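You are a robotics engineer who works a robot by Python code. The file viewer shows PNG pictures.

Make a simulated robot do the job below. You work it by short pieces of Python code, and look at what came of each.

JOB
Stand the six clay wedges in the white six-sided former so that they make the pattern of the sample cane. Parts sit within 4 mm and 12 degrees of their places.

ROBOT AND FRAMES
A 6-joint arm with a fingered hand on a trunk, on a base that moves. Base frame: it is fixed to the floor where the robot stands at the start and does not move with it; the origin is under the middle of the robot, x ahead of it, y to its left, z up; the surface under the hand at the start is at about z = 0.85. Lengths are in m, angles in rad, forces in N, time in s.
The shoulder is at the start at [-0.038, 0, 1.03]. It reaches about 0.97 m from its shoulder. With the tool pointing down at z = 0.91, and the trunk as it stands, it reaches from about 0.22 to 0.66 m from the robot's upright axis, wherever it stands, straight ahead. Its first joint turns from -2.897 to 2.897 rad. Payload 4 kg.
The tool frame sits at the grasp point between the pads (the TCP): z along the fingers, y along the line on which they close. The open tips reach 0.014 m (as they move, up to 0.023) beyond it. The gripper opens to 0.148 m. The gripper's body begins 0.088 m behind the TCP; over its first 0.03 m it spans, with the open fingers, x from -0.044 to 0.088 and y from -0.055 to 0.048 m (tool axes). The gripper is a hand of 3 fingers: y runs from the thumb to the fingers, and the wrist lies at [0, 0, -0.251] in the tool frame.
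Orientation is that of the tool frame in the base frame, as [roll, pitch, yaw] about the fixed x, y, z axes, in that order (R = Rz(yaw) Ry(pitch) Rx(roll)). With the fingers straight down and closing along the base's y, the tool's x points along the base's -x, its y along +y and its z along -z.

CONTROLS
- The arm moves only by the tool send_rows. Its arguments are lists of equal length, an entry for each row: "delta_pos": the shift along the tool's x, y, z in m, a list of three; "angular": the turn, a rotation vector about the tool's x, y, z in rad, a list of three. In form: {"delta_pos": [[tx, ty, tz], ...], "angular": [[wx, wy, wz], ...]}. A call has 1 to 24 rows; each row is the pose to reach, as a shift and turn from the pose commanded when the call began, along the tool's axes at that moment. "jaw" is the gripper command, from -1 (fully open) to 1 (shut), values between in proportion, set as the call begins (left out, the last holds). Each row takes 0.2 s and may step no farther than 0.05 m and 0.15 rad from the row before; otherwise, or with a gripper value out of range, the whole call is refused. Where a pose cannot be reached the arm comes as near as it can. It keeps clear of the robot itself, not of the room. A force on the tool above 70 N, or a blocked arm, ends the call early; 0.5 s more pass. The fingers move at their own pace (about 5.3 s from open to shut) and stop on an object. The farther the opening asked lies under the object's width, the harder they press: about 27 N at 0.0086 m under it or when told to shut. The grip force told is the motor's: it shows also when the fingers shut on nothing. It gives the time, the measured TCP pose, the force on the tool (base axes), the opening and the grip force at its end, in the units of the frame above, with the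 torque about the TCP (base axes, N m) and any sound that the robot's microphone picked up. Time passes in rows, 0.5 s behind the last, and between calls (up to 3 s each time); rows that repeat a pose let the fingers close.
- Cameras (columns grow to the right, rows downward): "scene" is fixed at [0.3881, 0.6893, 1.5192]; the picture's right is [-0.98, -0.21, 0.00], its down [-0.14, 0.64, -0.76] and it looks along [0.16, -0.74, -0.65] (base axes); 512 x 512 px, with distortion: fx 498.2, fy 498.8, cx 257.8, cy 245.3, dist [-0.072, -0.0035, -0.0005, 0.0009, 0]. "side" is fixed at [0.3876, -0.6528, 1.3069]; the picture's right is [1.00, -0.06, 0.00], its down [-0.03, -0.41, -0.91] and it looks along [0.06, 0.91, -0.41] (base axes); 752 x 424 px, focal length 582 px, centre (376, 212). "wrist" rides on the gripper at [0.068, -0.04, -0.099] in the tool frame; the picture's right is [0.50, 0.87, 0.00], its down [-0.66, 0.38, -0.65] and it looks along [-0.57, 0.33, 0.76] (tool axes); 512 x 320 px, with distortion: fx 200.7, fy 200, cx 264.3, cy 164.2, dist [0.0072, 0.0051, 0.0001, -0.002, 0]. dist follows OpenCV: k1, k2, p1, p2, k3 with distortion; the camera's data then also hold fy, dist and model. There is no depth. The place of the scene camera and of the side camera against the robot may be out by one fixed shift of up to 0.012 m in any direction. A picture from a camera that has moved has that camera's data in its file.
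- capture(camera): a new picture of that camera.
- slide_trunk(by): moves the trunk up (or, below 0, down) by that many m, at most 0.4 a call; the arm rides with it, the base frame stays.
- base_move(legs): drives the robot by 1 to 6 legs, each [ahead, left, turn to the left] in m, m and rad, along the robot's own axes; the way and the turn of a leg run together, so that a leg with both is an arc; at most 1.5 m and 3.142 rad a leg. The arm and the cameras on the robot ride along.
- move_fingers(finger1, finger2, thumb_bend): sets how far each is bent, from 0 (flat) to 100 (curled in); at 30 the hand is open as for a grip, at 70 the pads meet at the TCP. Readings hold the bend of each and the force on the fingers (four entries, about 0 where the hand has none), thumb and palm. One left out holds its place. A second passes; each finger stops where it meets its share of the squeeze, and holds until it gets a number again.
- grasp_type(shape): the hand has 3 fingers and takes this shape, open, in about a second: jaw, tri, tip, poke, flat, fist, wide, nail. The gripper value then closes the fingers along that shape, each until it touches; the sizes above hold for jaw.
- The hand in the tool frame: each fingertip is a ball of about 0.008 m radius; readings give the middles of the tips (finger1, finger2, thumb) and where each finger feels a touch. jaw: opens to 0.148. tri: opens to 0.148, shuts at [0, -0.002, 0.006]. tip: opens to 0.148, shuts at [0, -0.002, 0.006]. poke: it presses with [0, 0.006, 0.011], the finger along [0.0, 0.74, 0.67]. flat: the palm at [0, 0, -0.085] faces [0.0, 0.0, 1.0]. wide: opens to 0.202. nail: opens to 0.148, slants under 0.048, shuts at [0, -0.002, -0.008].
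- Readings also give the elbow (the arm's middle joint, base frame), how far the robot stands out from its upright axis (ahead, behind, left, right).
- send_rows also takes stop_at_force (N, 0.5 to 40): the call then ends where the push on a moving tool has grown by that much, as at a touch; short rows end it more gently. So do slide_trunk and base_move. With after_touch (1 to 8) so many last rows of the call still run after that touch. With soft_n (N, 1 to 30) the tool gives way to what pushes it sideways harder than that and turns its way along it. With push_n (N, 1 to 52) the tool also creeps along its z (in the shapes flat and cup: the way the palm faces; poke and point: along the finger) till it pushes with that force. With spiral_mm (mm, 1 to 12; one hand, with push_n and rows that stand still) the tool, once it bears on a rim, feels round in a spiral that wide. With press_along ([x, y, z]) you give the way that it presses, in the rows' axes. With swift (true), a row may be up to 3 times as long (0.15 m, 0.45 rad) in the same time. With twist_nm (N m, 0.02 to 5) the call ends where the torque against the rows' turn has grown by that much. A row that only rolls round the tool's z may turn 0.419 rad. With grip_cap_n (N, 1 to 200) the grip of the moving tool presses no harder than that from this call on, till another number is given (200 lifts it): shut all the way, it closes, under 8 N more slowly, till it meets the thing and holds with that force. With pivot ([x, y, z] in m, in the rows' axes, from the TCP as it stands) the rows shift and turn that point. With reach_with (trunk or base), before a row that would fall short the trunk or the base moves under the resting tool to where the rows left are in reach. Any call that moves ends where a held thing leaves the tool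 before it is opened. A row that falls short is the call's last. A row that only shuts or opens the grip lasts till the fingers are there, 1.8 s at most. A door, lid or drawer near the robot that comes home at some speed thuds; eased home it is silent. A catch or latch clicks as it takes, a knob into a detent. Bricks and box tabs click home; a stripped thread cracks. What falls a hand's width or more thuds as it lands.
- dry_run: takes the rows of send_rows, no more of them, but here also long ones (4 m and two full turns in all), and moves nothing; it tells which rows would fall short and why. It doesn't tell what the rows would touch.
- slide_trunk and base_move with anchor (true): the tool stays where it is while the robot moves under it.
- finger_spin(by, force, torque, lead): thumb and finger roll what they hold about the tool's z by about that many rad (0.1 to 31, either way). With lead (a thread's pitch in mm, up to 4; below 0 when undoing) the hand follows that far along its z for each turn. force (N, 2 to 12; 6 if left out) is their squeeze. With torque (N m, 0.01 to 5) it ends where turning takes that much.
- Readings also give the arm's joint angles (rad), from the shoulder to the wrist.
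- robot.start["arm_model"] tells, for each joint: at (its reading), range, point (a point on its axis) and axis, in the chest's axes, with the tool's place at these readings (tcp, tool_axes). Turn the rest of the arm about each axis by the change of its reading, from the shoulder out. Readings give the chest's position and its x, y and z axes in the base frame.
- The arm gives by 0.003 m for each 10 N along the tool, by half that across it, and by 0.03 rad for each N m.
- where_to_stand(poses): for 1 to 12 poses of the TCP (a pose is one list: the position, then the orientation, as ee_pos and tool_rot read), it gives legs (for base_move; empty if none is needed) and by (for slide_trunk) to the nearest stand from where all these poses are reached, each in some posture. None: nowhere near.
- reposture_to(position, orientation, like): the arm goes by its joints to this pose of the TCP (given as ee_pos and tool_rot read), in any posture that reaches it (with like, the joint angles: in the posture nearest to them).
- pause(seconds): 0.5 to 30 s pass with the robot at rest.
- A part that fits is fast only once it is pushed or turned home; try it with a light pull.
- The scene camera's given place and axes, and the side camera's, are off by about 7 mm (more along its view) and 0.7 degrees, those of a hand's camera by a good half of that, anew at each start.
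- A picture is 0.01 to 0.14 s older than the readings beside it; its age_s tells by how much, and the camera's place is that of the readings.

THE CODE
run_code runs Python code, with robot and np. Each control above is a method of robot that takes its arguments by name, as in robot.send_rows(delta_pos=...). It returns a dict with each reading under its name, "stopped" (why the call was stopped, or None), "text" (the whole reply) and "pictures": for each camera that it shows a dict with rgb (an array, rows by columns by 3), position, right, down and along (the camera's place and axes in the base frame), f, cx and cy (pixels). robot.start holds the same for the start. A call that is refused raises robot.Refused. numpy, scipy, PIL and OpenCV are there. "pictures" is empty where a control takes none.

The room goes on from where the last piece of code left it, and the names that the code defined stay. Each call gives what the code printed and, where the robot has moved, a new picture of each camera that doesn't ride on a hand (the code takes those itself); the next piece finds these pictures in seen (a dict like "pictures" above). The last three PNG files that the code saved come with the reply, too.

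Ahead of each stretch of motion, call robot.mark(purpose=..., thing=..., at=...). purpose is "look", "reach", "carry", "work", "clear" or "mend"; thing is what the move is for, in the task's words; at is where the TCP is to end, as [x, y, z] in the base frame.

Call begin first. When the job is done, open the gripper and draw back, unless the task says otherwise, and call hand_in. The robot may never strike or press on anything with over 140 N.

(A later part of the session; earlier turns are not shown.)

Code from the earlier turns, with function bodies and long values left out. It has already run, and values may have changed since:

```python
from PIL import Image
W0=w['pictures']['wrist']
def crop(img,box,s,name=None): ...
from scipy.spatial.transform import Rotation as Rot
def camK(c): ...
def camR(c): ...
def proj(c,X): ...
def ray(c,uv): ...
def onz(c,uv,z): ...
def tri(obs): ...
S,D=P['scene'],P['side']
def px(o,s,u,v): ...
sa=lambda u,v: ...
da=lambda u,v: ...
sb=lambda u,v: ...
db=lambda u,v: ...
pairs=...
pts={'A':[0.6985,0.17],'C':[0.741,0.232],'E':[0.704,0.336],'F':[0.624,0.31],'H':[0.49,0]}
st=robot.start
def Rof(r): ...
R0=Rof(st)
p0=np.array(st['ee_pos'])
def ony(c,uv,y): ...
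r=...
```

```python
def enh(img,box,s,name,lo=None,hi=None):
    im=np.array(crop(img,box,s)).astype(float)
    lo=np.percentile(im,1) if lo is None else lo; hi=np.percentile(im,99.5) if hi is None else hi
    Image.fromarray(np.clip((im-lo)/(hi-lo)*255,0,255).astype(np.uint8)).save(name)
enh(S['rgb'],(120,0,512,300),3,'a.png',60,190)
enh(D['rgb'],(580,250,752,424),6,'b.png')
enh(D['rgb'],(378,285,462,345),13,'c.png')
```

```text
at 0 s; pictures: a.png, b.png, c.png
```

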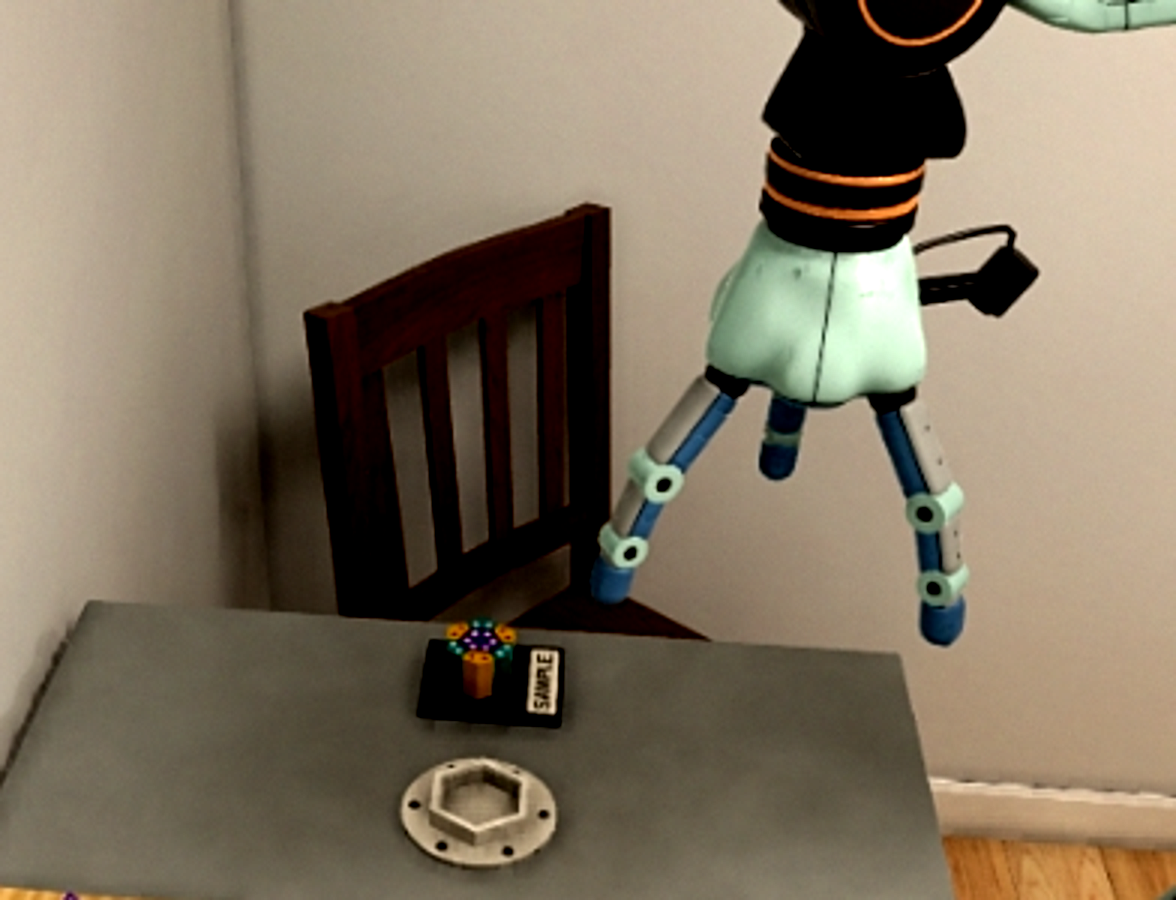

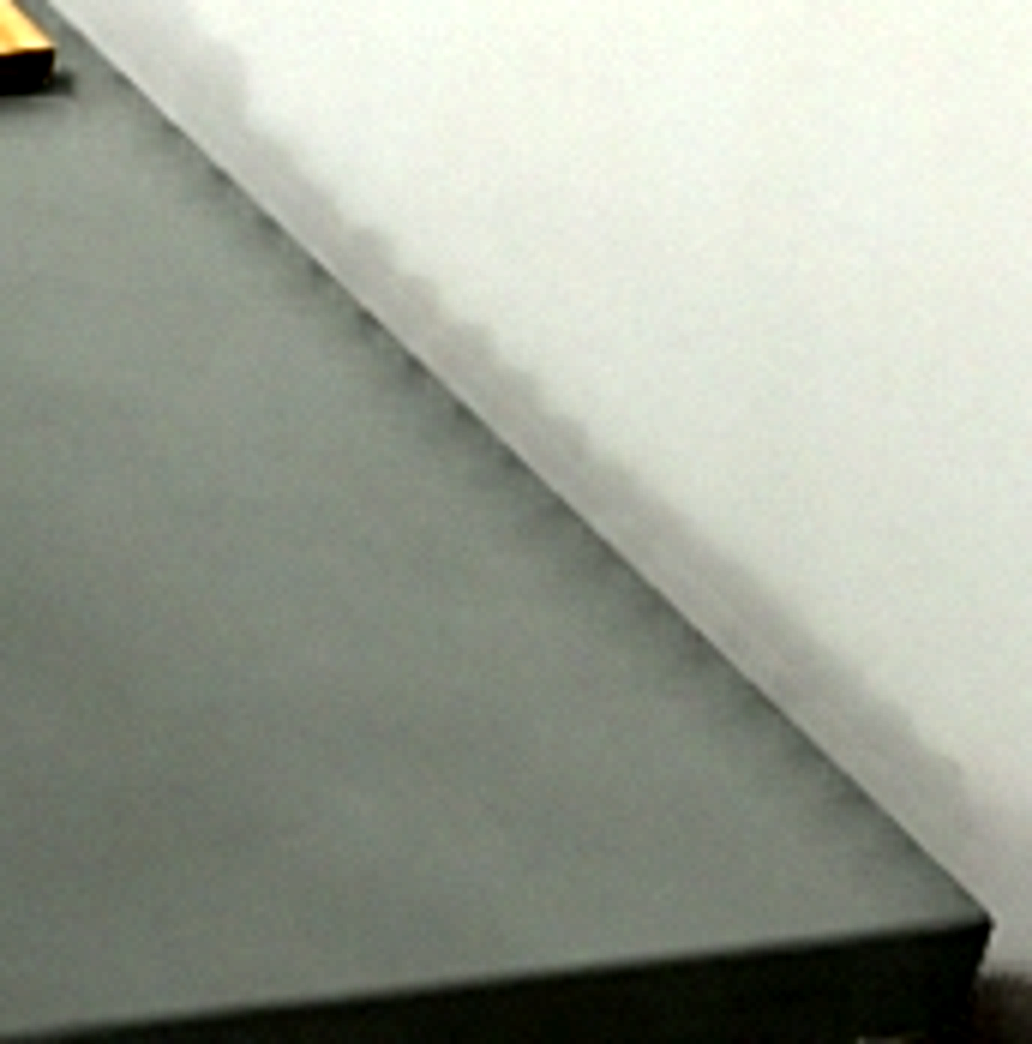

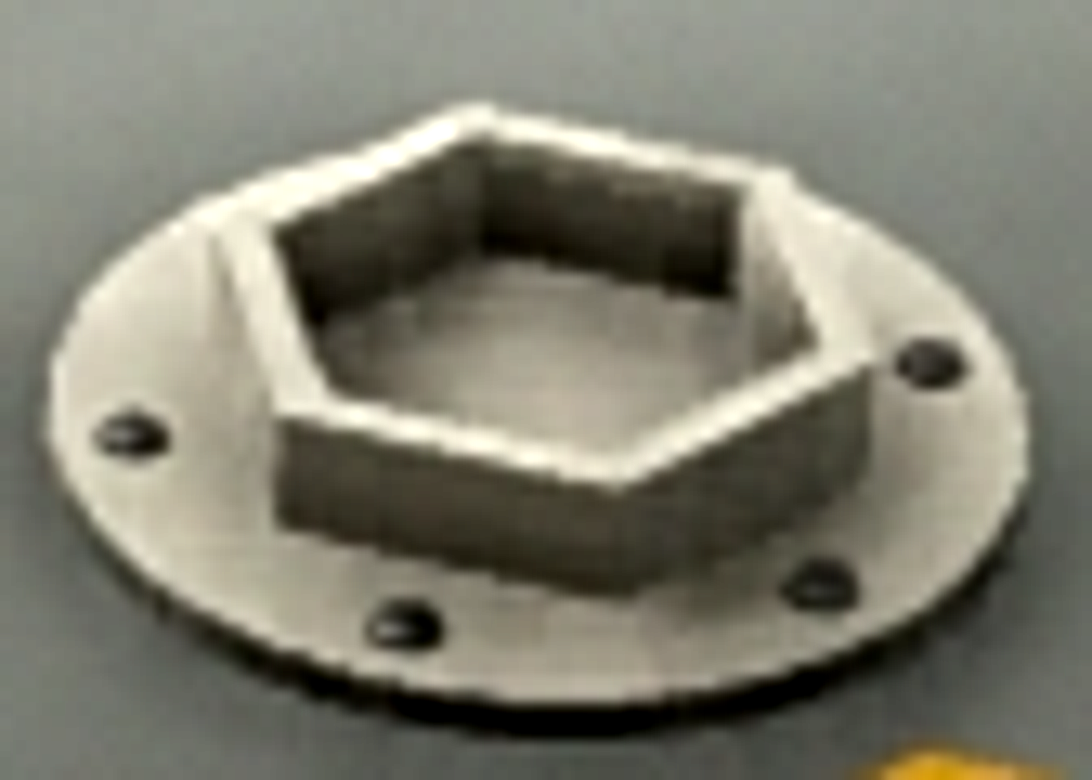

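```python
sc=lambda u,v:px((120,0),3,u,v); dc=lambda u,v:px((378,285),13,u,v)
fl=onz(S,[sc(945,836),sc(1174,850)],0.0); print(fl)
th=np.radians(5.5); n=np.array([np.cos(th),np.sin(th),0]); t=np.array([-np.sin(th),np.cos(th),0])
print('far wall t',fl@t)
tw=(fl@t).mean()-0.015
for uv in [sc(236,20),sc(248,250),sc(264,500)]:
    r=ray(S,uv)[0]; q=S['position']+r*(tw-S['position']@t)/(r@t); print(q,q@n)
print('table edge n',onz(S,[(150,201),(10,500),(100,297)],0.852)@n, 'C', np.array([0.741,0.232,0])@n)
# former from side
inner=[dc(484,135),dc(268,232),dc(326,390),dc(612,457),dc(822,346),dc(742,190)]
q=onz(D,inner,0.870); c=q.mean(0); print('inner',c,np.linalg.norm(q-c,axis=1).round(4),np.degrees(np.arctan2(*(q-c)[:,1::-1].T)).round(1))
outer=[dc(474,102),dc(213,222),dc(277,412),dc(622,490),dc(876,356),dc(780,174)]
q=onz(D,outer,0.870); c=q.mean(0); print('outer',c,np.linalg.norm(q-c,axis=1).round(4),np.degrees(np.arctan2(*(q-c)[:,1::-1].T)).round(1))
def height(c,top,bot,z):
    T=onz(c,top,z)[0]; zs=np.linspace(0,0.05,501); e=[np.linalg.norm(proj(c,T-[0,0,h])[0]-bot) for h in zs]; return zs[np.argmin(e)]
print('wall h',height(D,dc(622,490),dc(622,597),0.87),height(D,dc(484,135),dc(484,252),0.87))
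samp=[db(553,437),db(434,507),db(455,610),db(645,657),db(771,580),db(718,472)]
q=onz(D,samp,0.890); c=q.mean(0); print('sample',c,np.linalg.norm(q-c,axis=1).round(4),np.degrees(np.arctan2(*(q-c)[:,1::-1].T)).round(1))
print('sample h',height(D,db(645,657),db(638,820),0.89))
print('wedge h',height(D,da(684,408),da(670,536),0.8945),height(D,da(160,168),da(155,284),0.895))
q=onz(S,[sa(542,672),sa(657,667),sa(590,752)],0.895); print(np.linalg.norm(q-np.roll(q,1,0),axis=1))
q=onz(D,[da(563,512),da(670,536)],0.863); print(np.linalg.norm(q[0]-q[1]))
q=onz(D,[da(153,284),da(243,272)],0.863); print(np.linalg.norm(q[0]-q[1]))
pd=onz(D,[db(559,515),db(613,510),db(655,538),db(641,572),db(585,577),db(544,548)],0.89); print(np.linalg.norm(pd-pd.mean(0),axis=1))
od=onz(D,[db(541,471),db(594,467),db(662,482),db(705,510),db(727,554),db(713,589),db(662,619),db(606,625),db(533,607),db(492,578),db(476,532),db(489,499)],0.89); print(np.linalg.norm(od-pd.mean(0),axis=1))
enh(D['rgb'],(425,338,487,402),15,'c.png')
```

```text
[[-4.03412114e-02 -9.83420890e-01  2.22044605e-16]
 [-3.72407882e-01 -1.02341089e+00  0.00000000e+00]]
far wall t [-0.97502688 -0.9830056 ]
[ 0.9295047  -0.90911254  1.07897297] 0.8380908666819774
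[ 0.93375508 -0.90870327  0.82284717] 0.8423609063827662
[ 0.93638989 -0.90844957  0.48331555] 0.8450079080882327
table edge n [0.80779131 0.8087287  0.81558004] C 0.7598247975747715
inner [ 0.48610702 -0.00129945  0.87      ] [0.0294 0.0297 0.0292 0.0301 0.0296 0.0289] [  94.6  155.7 -145.3  -84.1  -24.    36.2]
outer [ 0.48589727 -0.00124598  0.87      ] [0.0359 0.0355 0.0355 0.0358 0.0354 0.0343] [  93.9  156.  -145.2  -84.4  -23.7   35.2]
wall h 0.012700000000000001 0.014700000000000001
sample [ 0.50817263 -0.13294509  0.89      ] [0.0274 0.0266 0.0292 0.028  0.0281 0.0285] [  94.3  157.1 -148.8  -85.   -23.2   35.2]
sample h 0.032
wedge h 0.0328 0.0328
[0.02364473 0.0243806  0.02385256]
0.024780374669806465
0.02576926204724858
[0.00905954 0.00895741 0.00913601 0.00912681 0.00899233 0.00907505]
[0.01984592 0.01956773 0.01974858 0.01992712 0.02014386 0.01994686
 0.0198973  0.01991978 0.01987001 0.01996862 0.01964906 0.01995875]
at 0 s; pictures: c.png
```

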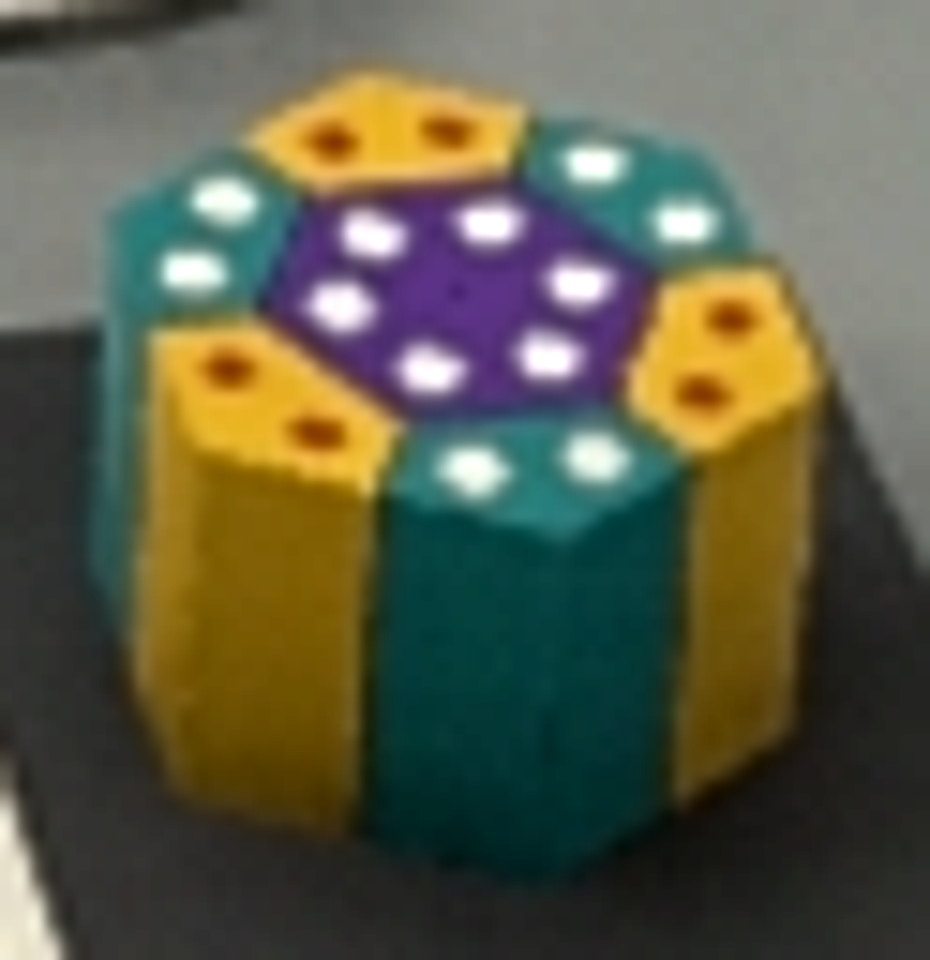

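```python
LOG=[]
def snap(tag,r,cams=('wrist',)):
    e={'tag':tag,'r':{k:v for k,v in r.items() if k!='pictures'}}
    for c in cams: e[c]=robot.capture(camera=c)['pictures'][c]
    LOG.append(e); return e
LOG.append({'tag':'start','r':st,'wrist':W0,'scene':S,'side':D})
robot.mark(purpose='reach',thing='clay wedges on the board',at=[0.388,0.318,1.149])
r=robot.base_move(legs=[[0.058,0.213,0.0]])
print(r['text'])
e=snap('base',r,('wrist','scene','side'))
print({a:b for a,b in e['wrist'].items() if a!='rgb'})
crop(e['wrist']['rgb'],(0,0,512,320),2,'w.png')
```

```text
time: 2.8
ee_pos: [0.3887, 0.3118, 1.1488]
tool_rot: [-3.141, -0.001, 3.14]
contact_force: [0.2, -0.8, -0.2]
moment: [-0.03, 0.0, 0.02]
opening: 0.148
gripper_force: 0.1
shape: jaw
bend: [30.0, 30.0, 30.0]
finger forces: [0.1, 0.0, 0.0, 0.0, 0.0, 0.0]
fingertips: [[0.0703, 0.041, 0.0052], [-0.0704, 0.0404, 0.0064], [-0.0002, -0.0824, 0.0057]]
joint angles: [-0.339, -0.187, 0.0, 1.705, -0.063, 1.447, -1.23]
elbow: [0.0583, 0.2006, 1.4041]
trunk travel left (down, up): [-0.181, 0.136]
robot x, y, heading: [0.0552, 0.2101, -0.002]
stands out: [0.413, 0.312, 0.334, 0.26]
chest position: [-0.0089, 0.2089, 1.0365]
chest axes: [[0.9826, -0.0016, -0.1856], [0.0016, 1.0, -0.0002], [0.1856, -0.0001, 0.9826]]
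{'position': array([0.3182, 0.2713, 1.2488]), 'right': array([-4.985e-01,  8.668e-01,  3.000e-04]), 'down': array([0.6561, 0.3771, 0.6537]), 'along': array([ 0.5666,  0.3261, -0.7567]), 'f': 200.7, 'cx': 264.3, 'cy': 164.2, 'fy': 200.0, 'dist': array([ 0.0072,  0.0051,  0.0001, -0.002 ,  0.    ]), 'model': 'radial', 'age_s': 0.02}
at 3 s; pictures: scene, side, w.png
```

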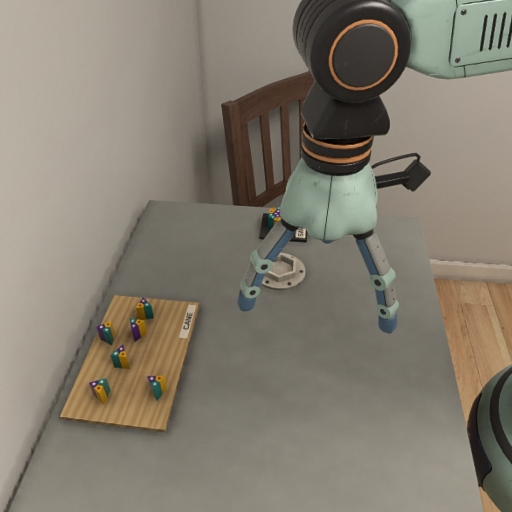

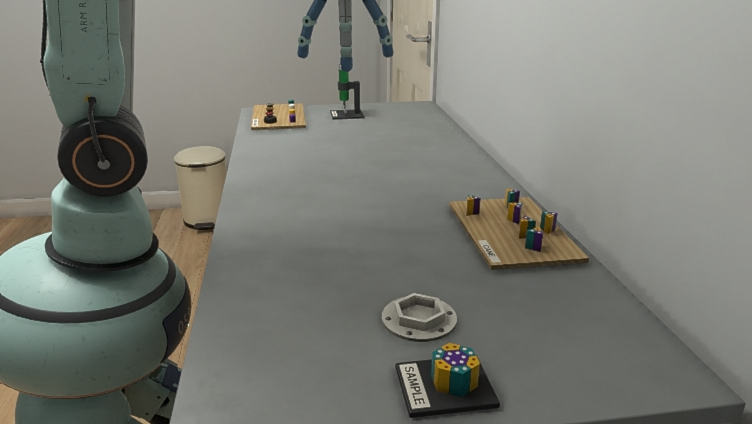

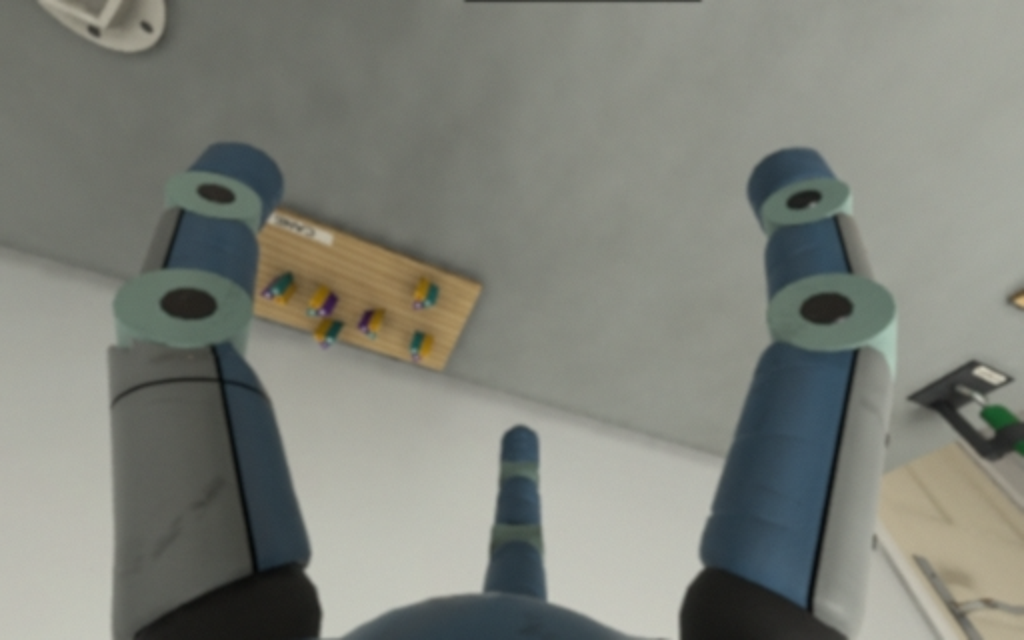

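```python
def Rz(a): return Rot.from_euler('z',a,degrees=True).as_matrix()
RDOWN=np.diag([-1.,1,-1])
def Rpsi(psi,lean=0,ldir=180):
    # psi: base direction of the gap between thumb and finger1 (camera side); wrist leans toward ldir
    ax=np.array([-np.sin(np.radians(ldir)),np.cos(np.radians(ldir)),0])
    return Rot.from_rotvec(ax*np.radians(lean)).as_matrix()@Rz(psi-210)@RDOWN
CMD={'p':np.array([0.388,0.312,1.149]),'R':Rpsi(210-0.09)}
def jawof(o): return float(1-2*o/0.148)
def rows_of(ps,Rs):
    return dict(delta_pos=[[float(x) for x in CMD['R'].T@(p-CMD['p'])] for p in ps],angular=[[float(x) for x in Rot.from_matrix(CMD['R'].T@R).as_rotvec()] for R in Rs])
def plan(p,R=None,via=(),n=None,v=0.16,w=0.5,rot=(0,1)):
    from scipy.special import comb
    R=CMD['R'] if R is None else R
    C=np.array([CMD['p'],*via,p],float); k=len(C)-1; u=np.linspace(0,1,400)
    B=sum(comb(k,i)*(u**i*(1-u)**(k-i))[:,None]*C[i] for i in range(k+1))
    L=np.r_[0,np.cumsum(np.linalg.norm(np.diff(B,axis=0),axis=1))]
    rv=Rot.from_matrix(CMD['R'].T@R).as_rotvec()
    if n is None: n=int(min(24,max(2,np.ceil(L[-1]/v/0.2),np.ceil(np.linalg.norm(rv)/(rot[1]-rot[0])/w/0.2))))
    tt=(np.arange(n)+0.5)/n; vel=np.minimum(1,np.minimum(tt,1-tt)/0.25); s=np.cumsum(vel)/vel.sum()
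    ps=[np.array([np.interp(x*L[-1],L,B[:,j]) for j in range(3)]) if L[-1]>1e-9 else C[-1] for x in s]
    Rs=[CMD['R']@Rot.from_rotvec(rv*np.clip((x-rot[0])/(rot[1]-rot[0]),0,1)).as_matrix() for x in s]
    return ps,Rs
def run(ps,Rs,**kw):
    r=robot.send_rows(**rows_of(ps,Rs),**kw)
    if r['stopped']:
        print('STOPPED',r['stopped']); CMD['p']=np.array(r['ee_pos']); CMD['R']=Rs[-1] if np.allclose(Rs[0],Rs[-1],atol=0.01) else Rof(r)
    else: CMD['p']=np.array(ps[-1]); CMD['R']=Rs[-1]
    return r
def go(p,R=None,via=(),n=None,v=0.16,rot=(0,1),**kw):
    return run(*plan(p,R,via,n,v,rot=rot),**kw)
def snap(tag,r,cams=('wrist','scene','side')):
    e={'tag':tag,'r':{k:v for k,v in r.items() if k!='pictures'},'cp':CMD['p'].copy(),'cR':CMD['R'].copy()}
    for c in cams: e[c]=robot.capture(camera=c)['pictures'][c]
    LOG.append(e)
    print(len(LOG)-1,tag,'t',r['time'],'cmd',CMD['p'].round(4),'ee-cmd',((np.array(r['ee_pos'])-CMD['p'])*1e3).round(1),'rot',np.degrees(Rot.from_matrix(Rof(r)@CMD['R'].T).as_rotvec()).round(2))
    print('  cam in cmd',(CMD['R'].T@(e['wrist']['position']-CMD['p'])*1e3).round(1),'F',r['contact_force'],'open',r['opening'],'grip',r['gripper_force'],r['finger forces'])
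    print('  tips',r['fingertips'],'q',r['joint angles'],'chest',r['chest position'])
    return e
robot.mark(purpose='reach',thing='first clay wedge',at=[0.624,0.310,0.94])
r=go([0.624,0.310,0.94],Rpsi(224.5),via=[[0.60,0.31,1.06]],n=20,jaw=jawof(0.040))
e=snap('F_hover',r)
crop(e['wrist']['rgb'],(0,0,512,320),3,'w.png')
```

```text
2 F_hover t 7.0 cmd [0.624 0.31  0.94 ] ee-cmd [-1.6 -0.8 -1.1] rot [ 0.12 -0.09 -0.03]
  cam in cmd [  69.4  -39.7 -100.6] F [0.7, -0.5, -0.6] open 0.0395 grip 0.0 [0.0, 0.0, 0.0, 0.0, 0.0, 0.0]
  tips [[0.0237, 0.0139, 0.0064], [-0.0242, 0.0138, 0.0058], [-0.0003, -0.0277, 0.0058]] q [-0.178, 0.545, 0.0, 1.225, -0.033, 1.185, -1.639] chest [-0.0088, 0.2089, 1.0366]
at 7 s; pictures: scene, side, w.png
```

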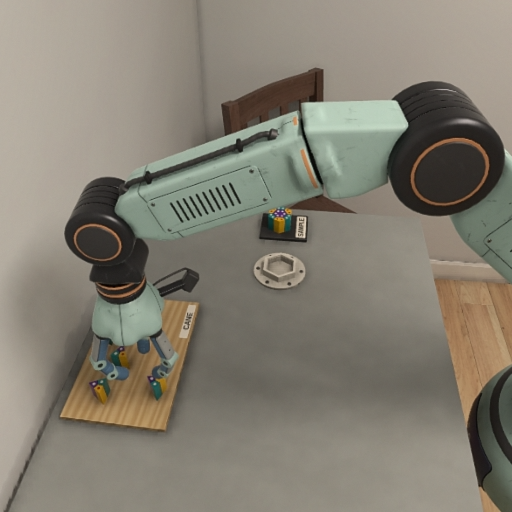

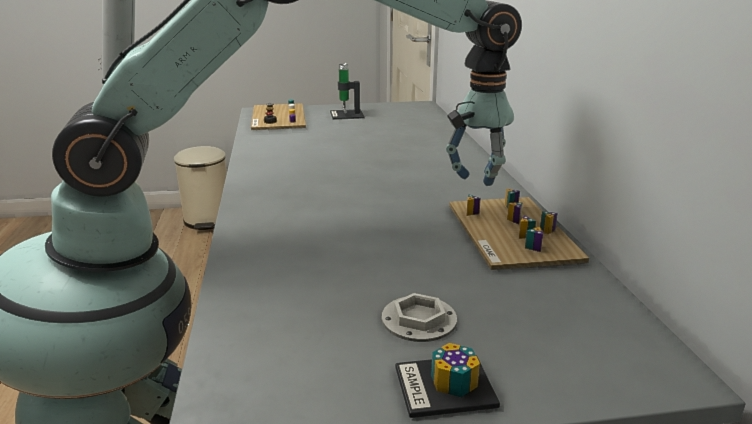

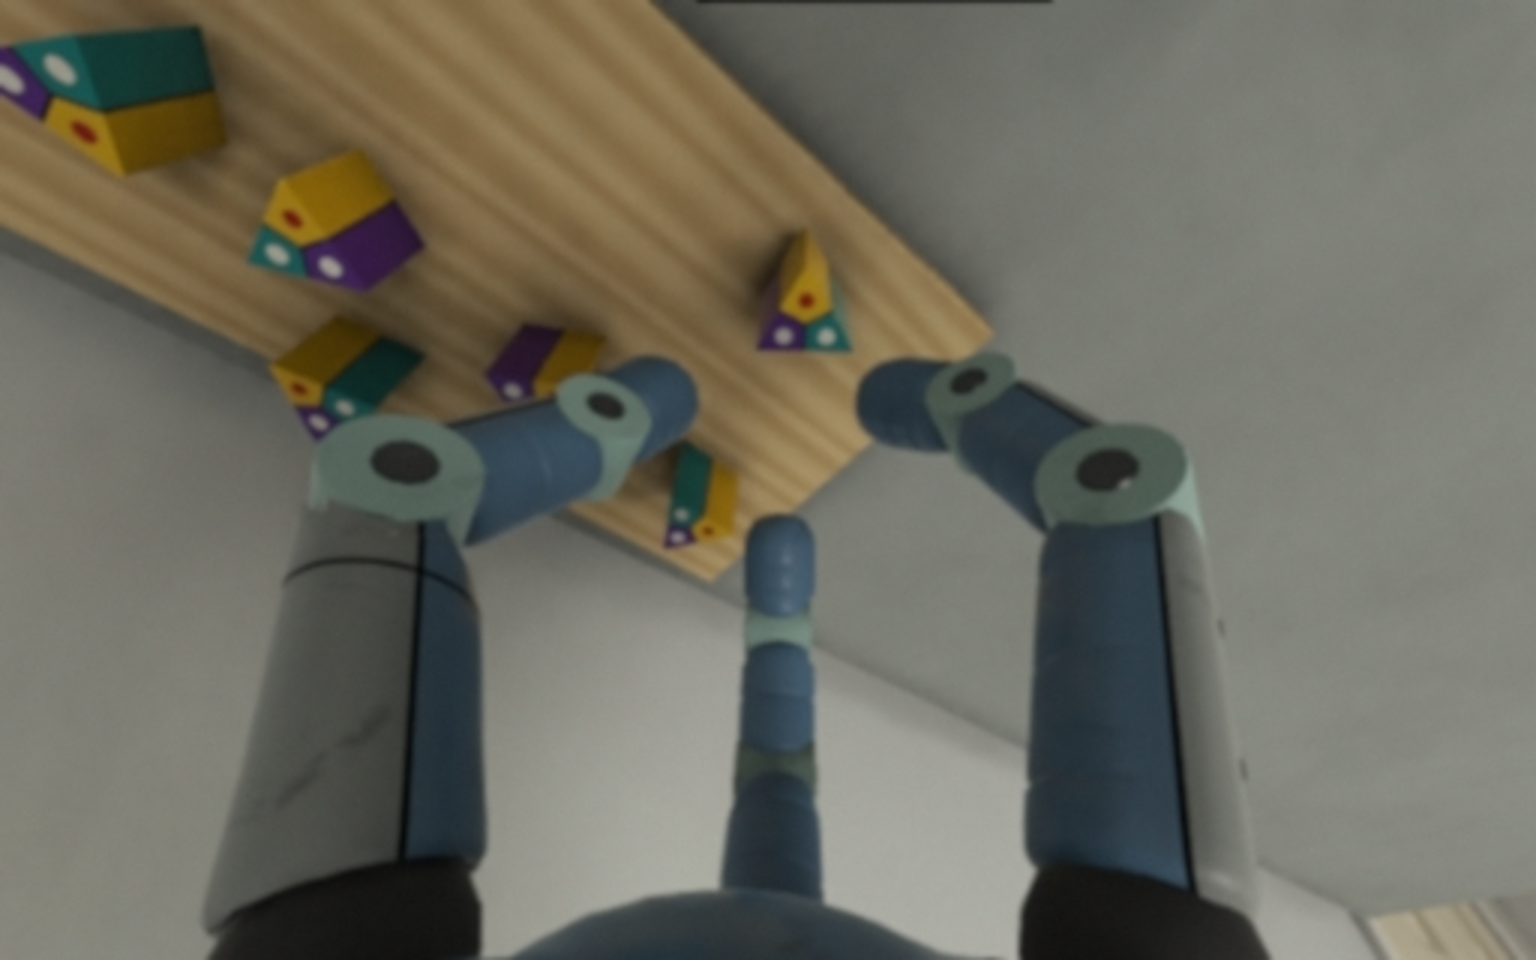

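```python
from PIL import ImageDraw
def tipsT(o): 
    rr=o/2+0.008; return np.array([[rr*np.cos(np.radians(a)),rr*np.sin(np.radians(a)),0.006] for a in (30,150,-90)])
def ballpts(c,X,rad=0.008,n=40):
    d=X-c['position']; L=np.linalg.norm(d); d/=L; a=np.cross(d,[0.3,0.2,0.9]); a/=np.linalg.norm(a); b=np.cross(d,a)
    t=np.linspace(0,2*np.pi,n); k=rad/np.sqrt(1-(rad/L)**2)
    return X+k*(np.cos(t)[:,None]*a+np.sin(t)[:,None]*b)
def overlay(c,box,s,lines,name=None,gain=1.3,col=(255,0,0)):
    im=crop(np.clip(c['rgb']*float(gain),0,255).astype(np.uint8),box,s); d=ImageDraw.Draw(im)
    for L in lines:
        uv=(proj(c,L)+0.5-np.array(box[:2]))*s
        if len(uv)==1: d.ellipse([uv[0,0]-2,uv[0,1]-2,uv[0,0]+2,uv[0,1]+2],fill=col)
        else: d.line([tuple(x) for x in uv],fill=col,width=1)
    if name: im.save(name)
    return im
e=LOG[2]; Tp=np.array(e['r']['ee_pos'])+tipsT(0.04)@e['cR'].T
overlay(e['wrist'],(170,65,350,220),7,[ballpts(e['wrist'],x) for x in Tp],'a.png')
overlay(e['scene'],(85,325,185,405),11,[ballpts(e['scene'],x) for x in Tp],'b.png')
overlay(e['side'],(440,135,520,220),11,[ballpts(e['side'],x) for x in Tp],'c.png')
for e in LOG:
    c=e['wrist']; R=Rof(e['r']); print((R.T@(c['position']-e['r']['ee_pos'])).round(4),(camR(c)@R).round(4).ravel())
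```

```text
[ 0.0692 -0.0411 -0.1004] [ 0.4987  0.8668 -0.0012 -0.6554  0.3762 -0.6549 -0.5672  0.3273  0.7557]
[ 0.0705 -0.0407 -0.0999] [ 4.999e-01  8.661e-01 -3.000e-04 -6.548e-01  3.777e-01 -6.546e-01
 -5.668e-01  3.274e-01  7.560e-01]
[ 0.0675 -0.0392 -0.1019] [ 5.006e-01  8.657e-01 -8.000e-04 -6.560e-01  3.788e-01 -6.528e-01
 -5.648e-01  3.273e-01  7.575e-01]
at 7 s; pictures: a.png, b.png, c.png
```

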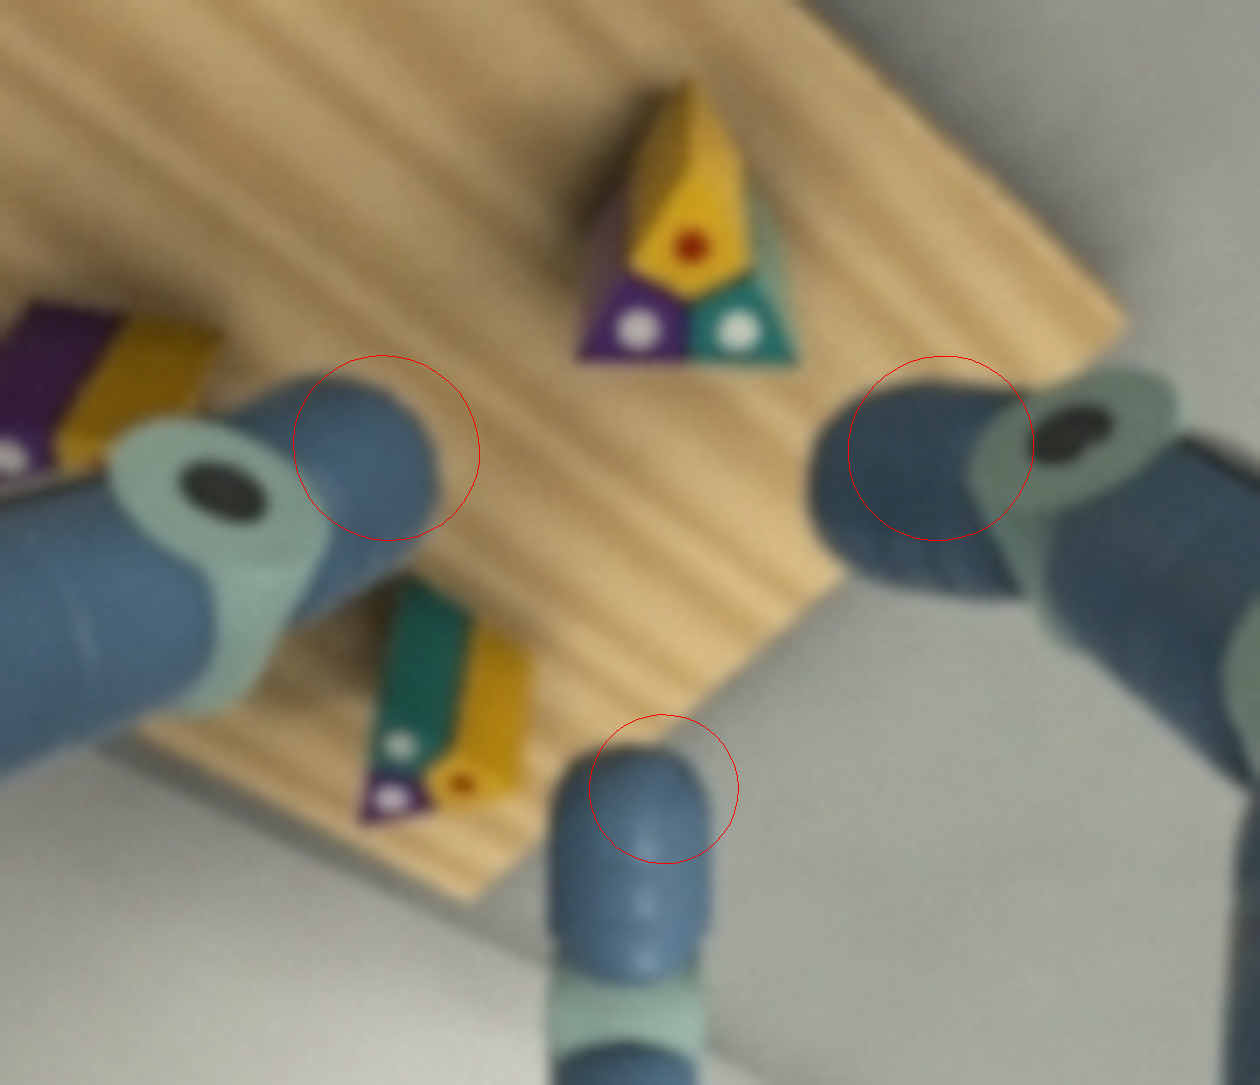

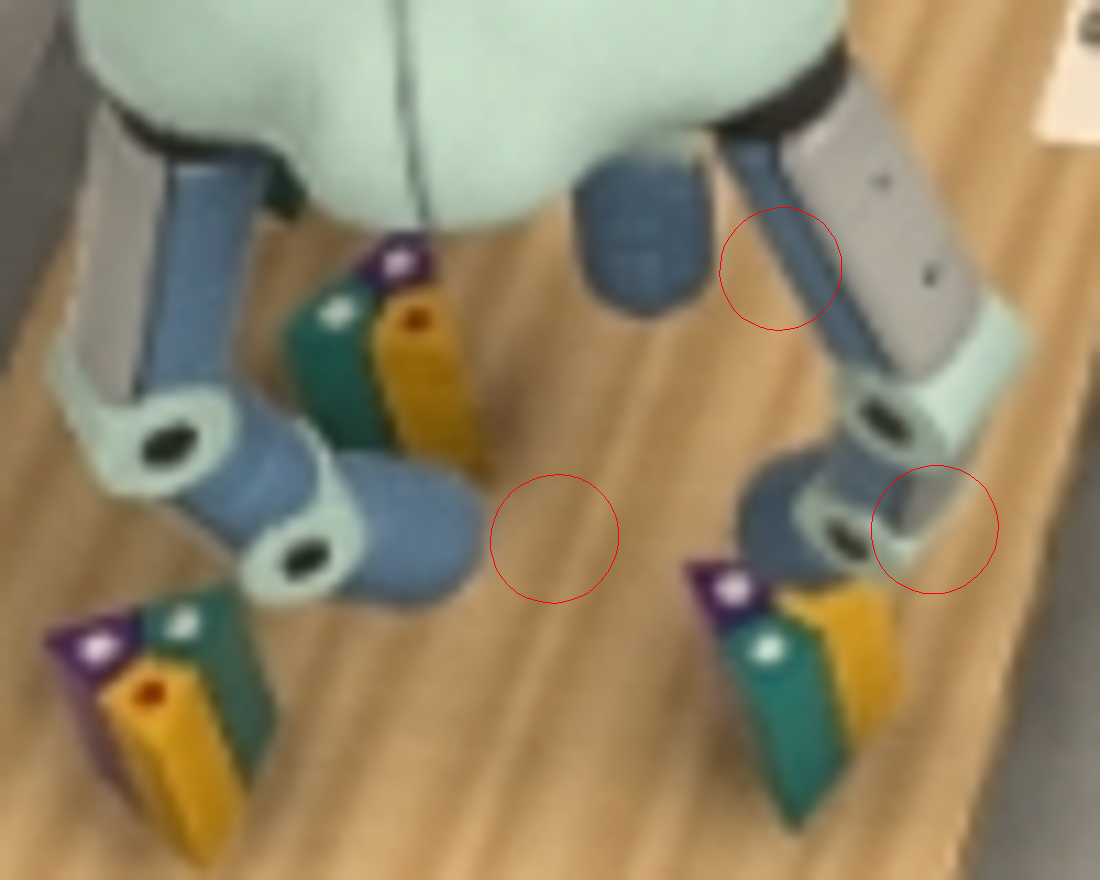

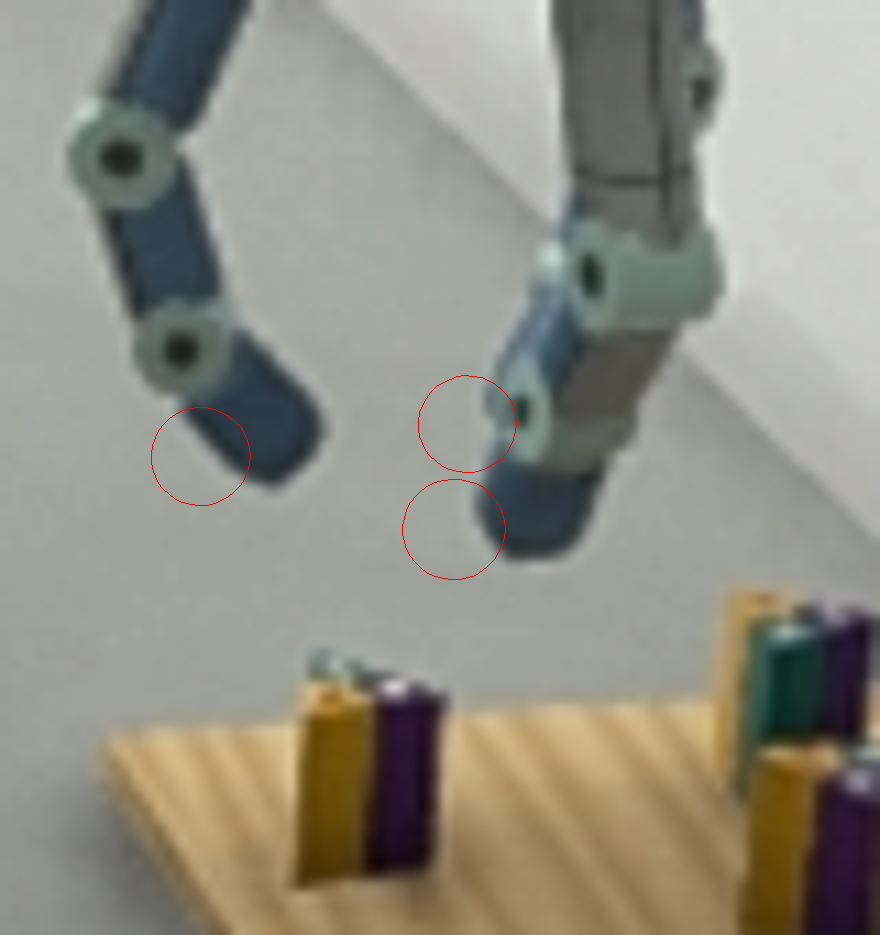

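```python
from scipy import ndimage as ndi
MP=np.array([0.0693,-0.040,-0.1006]); al=np.array([-0.5664,0.3270,0.7565]); al/=np.linalg.norm(al); ri=np.array([0.5,np.sqrt(.75),0]); ri-=al*(ri@al); ri/=np.linalg.norm(ri); MR=np.array([ri,np.cross(al,ri),al])
def toolpose(e):
    c=e['wrist']; R=camR(c).T@MR; return c['position']-R@MP,R
def blob(c,uv,kind,rad):
    I=c['rgb'].astype(float)
    G={'w':I.min(2),'r':-I[:,:,1],'k':-I.mean(2)}[kind]
    uv=np.array(uv,float); g=np.arange(-rad,rad+1e-6,0.2); dx,dy=np.meshgrid(g,g); m=dx**2+dy**2<=rad**2
    for it in range(4):
        Z=ndi.map_coordinates(G,[uv[1]+dy,uv[0]+dx],order=3,mode='nearest')
        core=dx**2+dy**2<=(rad*0.45)**2; pk=Z[core].max(); ring=m&(dx**2+dy**2>=(rad*0.8)**2); bg=np.percentile(Z[ring],65)
        Wt=np.clip(Z-(pk+bg)/2,0,None)*m; lab,_=ndi.label(Wt>0); i=np.unravel_index(np.argmax(np.where(core,Z,-1e9)),Z.shape); Wt=Wt*(lab==lab[i])
        if Wt.sum()<=0: return uv
        uv=uv+np.array([(Wt*dx).sum(),(Wt*dy).sum()])/Wt.sum()
    return uv
w3=lambda u,v:px((0,0),3,u,v); w2=lambda u,v:px((0,0),2,u,v); w7=lambda u,v:px((170,65),7,u,v)
s11=lambda u,v:px((85,325),11,u,v); d11=lambda u,v:px((440,135),11,u,v)
s5=lambda u,v:px((300,20),5,u,v); d6=lambda u,v:px((220,0),6,u,v)
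OBS=[] # (log index, cam, name, uv, sigma)
def add(i,cam,name,uv,kind=None,rad=3,sig=0.2):
    u=blob(LOG[i][cam],uv,kind,rad) if kind else np.array(uv,float)
    if np.linalg.norm(u-uv)>0.8: print('moved',i,cam,name,(u-uv).round(2))
    OBS.append((i,cam,name,u,sig))
for k,(a,b) in pairs.items():
    if k[1]=='_':
        kd='r' if k[2]=='Y' else 'w'
        add(0,'scene',('dot',k[0],k[2]),a,kd,2.6,0.15)
        add(0,'side',('dot',k[0],k[2]),b,None,sig=0.35)
    else:
        add(0,'scene',('free',k),a,sig=0.4); add(0,'side',('free',k),b,sig=0.4)
for nm,uv,rad in [('AT',(60,69),8),('AY',(84,131),6.5),('BY',(292,218),5.5),('BT',(277,254),6),('BP',(330,266),6),('CY',(299,388),4.5),('CT',(345,407),4.5),('CP',(318,423),4.5),('DP',(513,390),4),('ET',(681,514),4),('EP',(678,537),3.5),('EY',(708,531),3.5),('FY',(807,300),5),('FP',(784,336),5),('FT',(827,337),5)]:
    add(2,'wrist',('dot',nm[0],nm[1]),w3(*uv),'r' if nm[1]=='Y' else 'w',rad,0.15)
# finger caps: (opening key, finger 0/1/2, joint 0/1, side)
# side +1: toward increasing tool angle
for i,cam,key,f,j,sd,uv,rad in [
 (2,'wrist',40,2,0,1,w3(405,462),15),(2,'wrist',40,2,1,1,w3(606,406),9),(2,'wrist',40,0,0,-1,w3(1107,469),14),(2,'wrist',40,0,1,-1,w3(968,381),8),
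 (0,'wrist',148,2,0,1,w2(188,303),17),(0,'wrist',148,2,1,1,w2(216,193),0),(0,'wrist',148,0,0,-1,w2(826,308),0),(0,'wrist',148,0,1,-1,w2(804,199),0),
 (2,'scene',40,1,0,-1,s11(170,445),3.6),(2,'scene',40,1,1,-1,s11(306,561),3.3),(2,'scene',40,0,0,1,s11(886,423),3.2),(2,'scene',40,0,1,1,s11(848,540),3),
 (2,'side',40,0,0,-1,d11(122,158),3.3),(2,'side',40,0,1,-1,d11(181,351),3),(2,'side',40,2,0,1,d11(591,274),0),(2,'side',40,2,1,1,d11(522,412),0),
 (0,'scene',148,1,0,-1,s5(207,708),4.5),(0,'scene',148,1,1,-1,s5(151,821),4),(0,'scene',148,0,0,1,s5(641,756),4.5),(0,'scene',148,0,1,1,s5(657,879),4),
 (0,'side',148,0,0,-1,d6(201,237),4),(0,'side',148,0,1,-1,d6(173,383),3.6),(0,'side',148,1,0,1,d6(779,232),4),(0,'side',148,1,1,1,d6(826,376),3.6)]:
    add(i,cam,('cap',key,f,j,sd),uv,'k' if rad else None,rad,0.4 if cam=='wrist' else 0.2)
crop(LOG[1]['scene']['rgb'],(225,220,410,340),6,'a.png');crop(LOG[1]['side']['rgb'],(285,0,405,80),9,'b.png')
crop(W0['rgb'],(55,35,220,125),7,'c.png')
for e in LOG: p,R=toolpose(e); print(p.round(4),e['r']['ee_pos'],Rot.from_matrix(R@RDOWN).as_rotvec(degrees=True).round(2))
```

```text
moved 0 wrist ('cap', 148, 2, 0, 1) [0.54 0.7 ]
[0.3296 0.1037 1.1486] [0.3294, 0.1048, 1.1487] [ 0.06  0.03 -0.05]
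[0.3875 0.3112 1.1482] [0.3887, 0.3118, 1.1488] [ 0.    0.03 -0.1 ]
[0.6237 0.3104 0.9401] [0.6224, 0.3092, 0.9389] [ 0.09 -0.   14.52]
at 7 s; pictures: a.png, b.png, c.png
```

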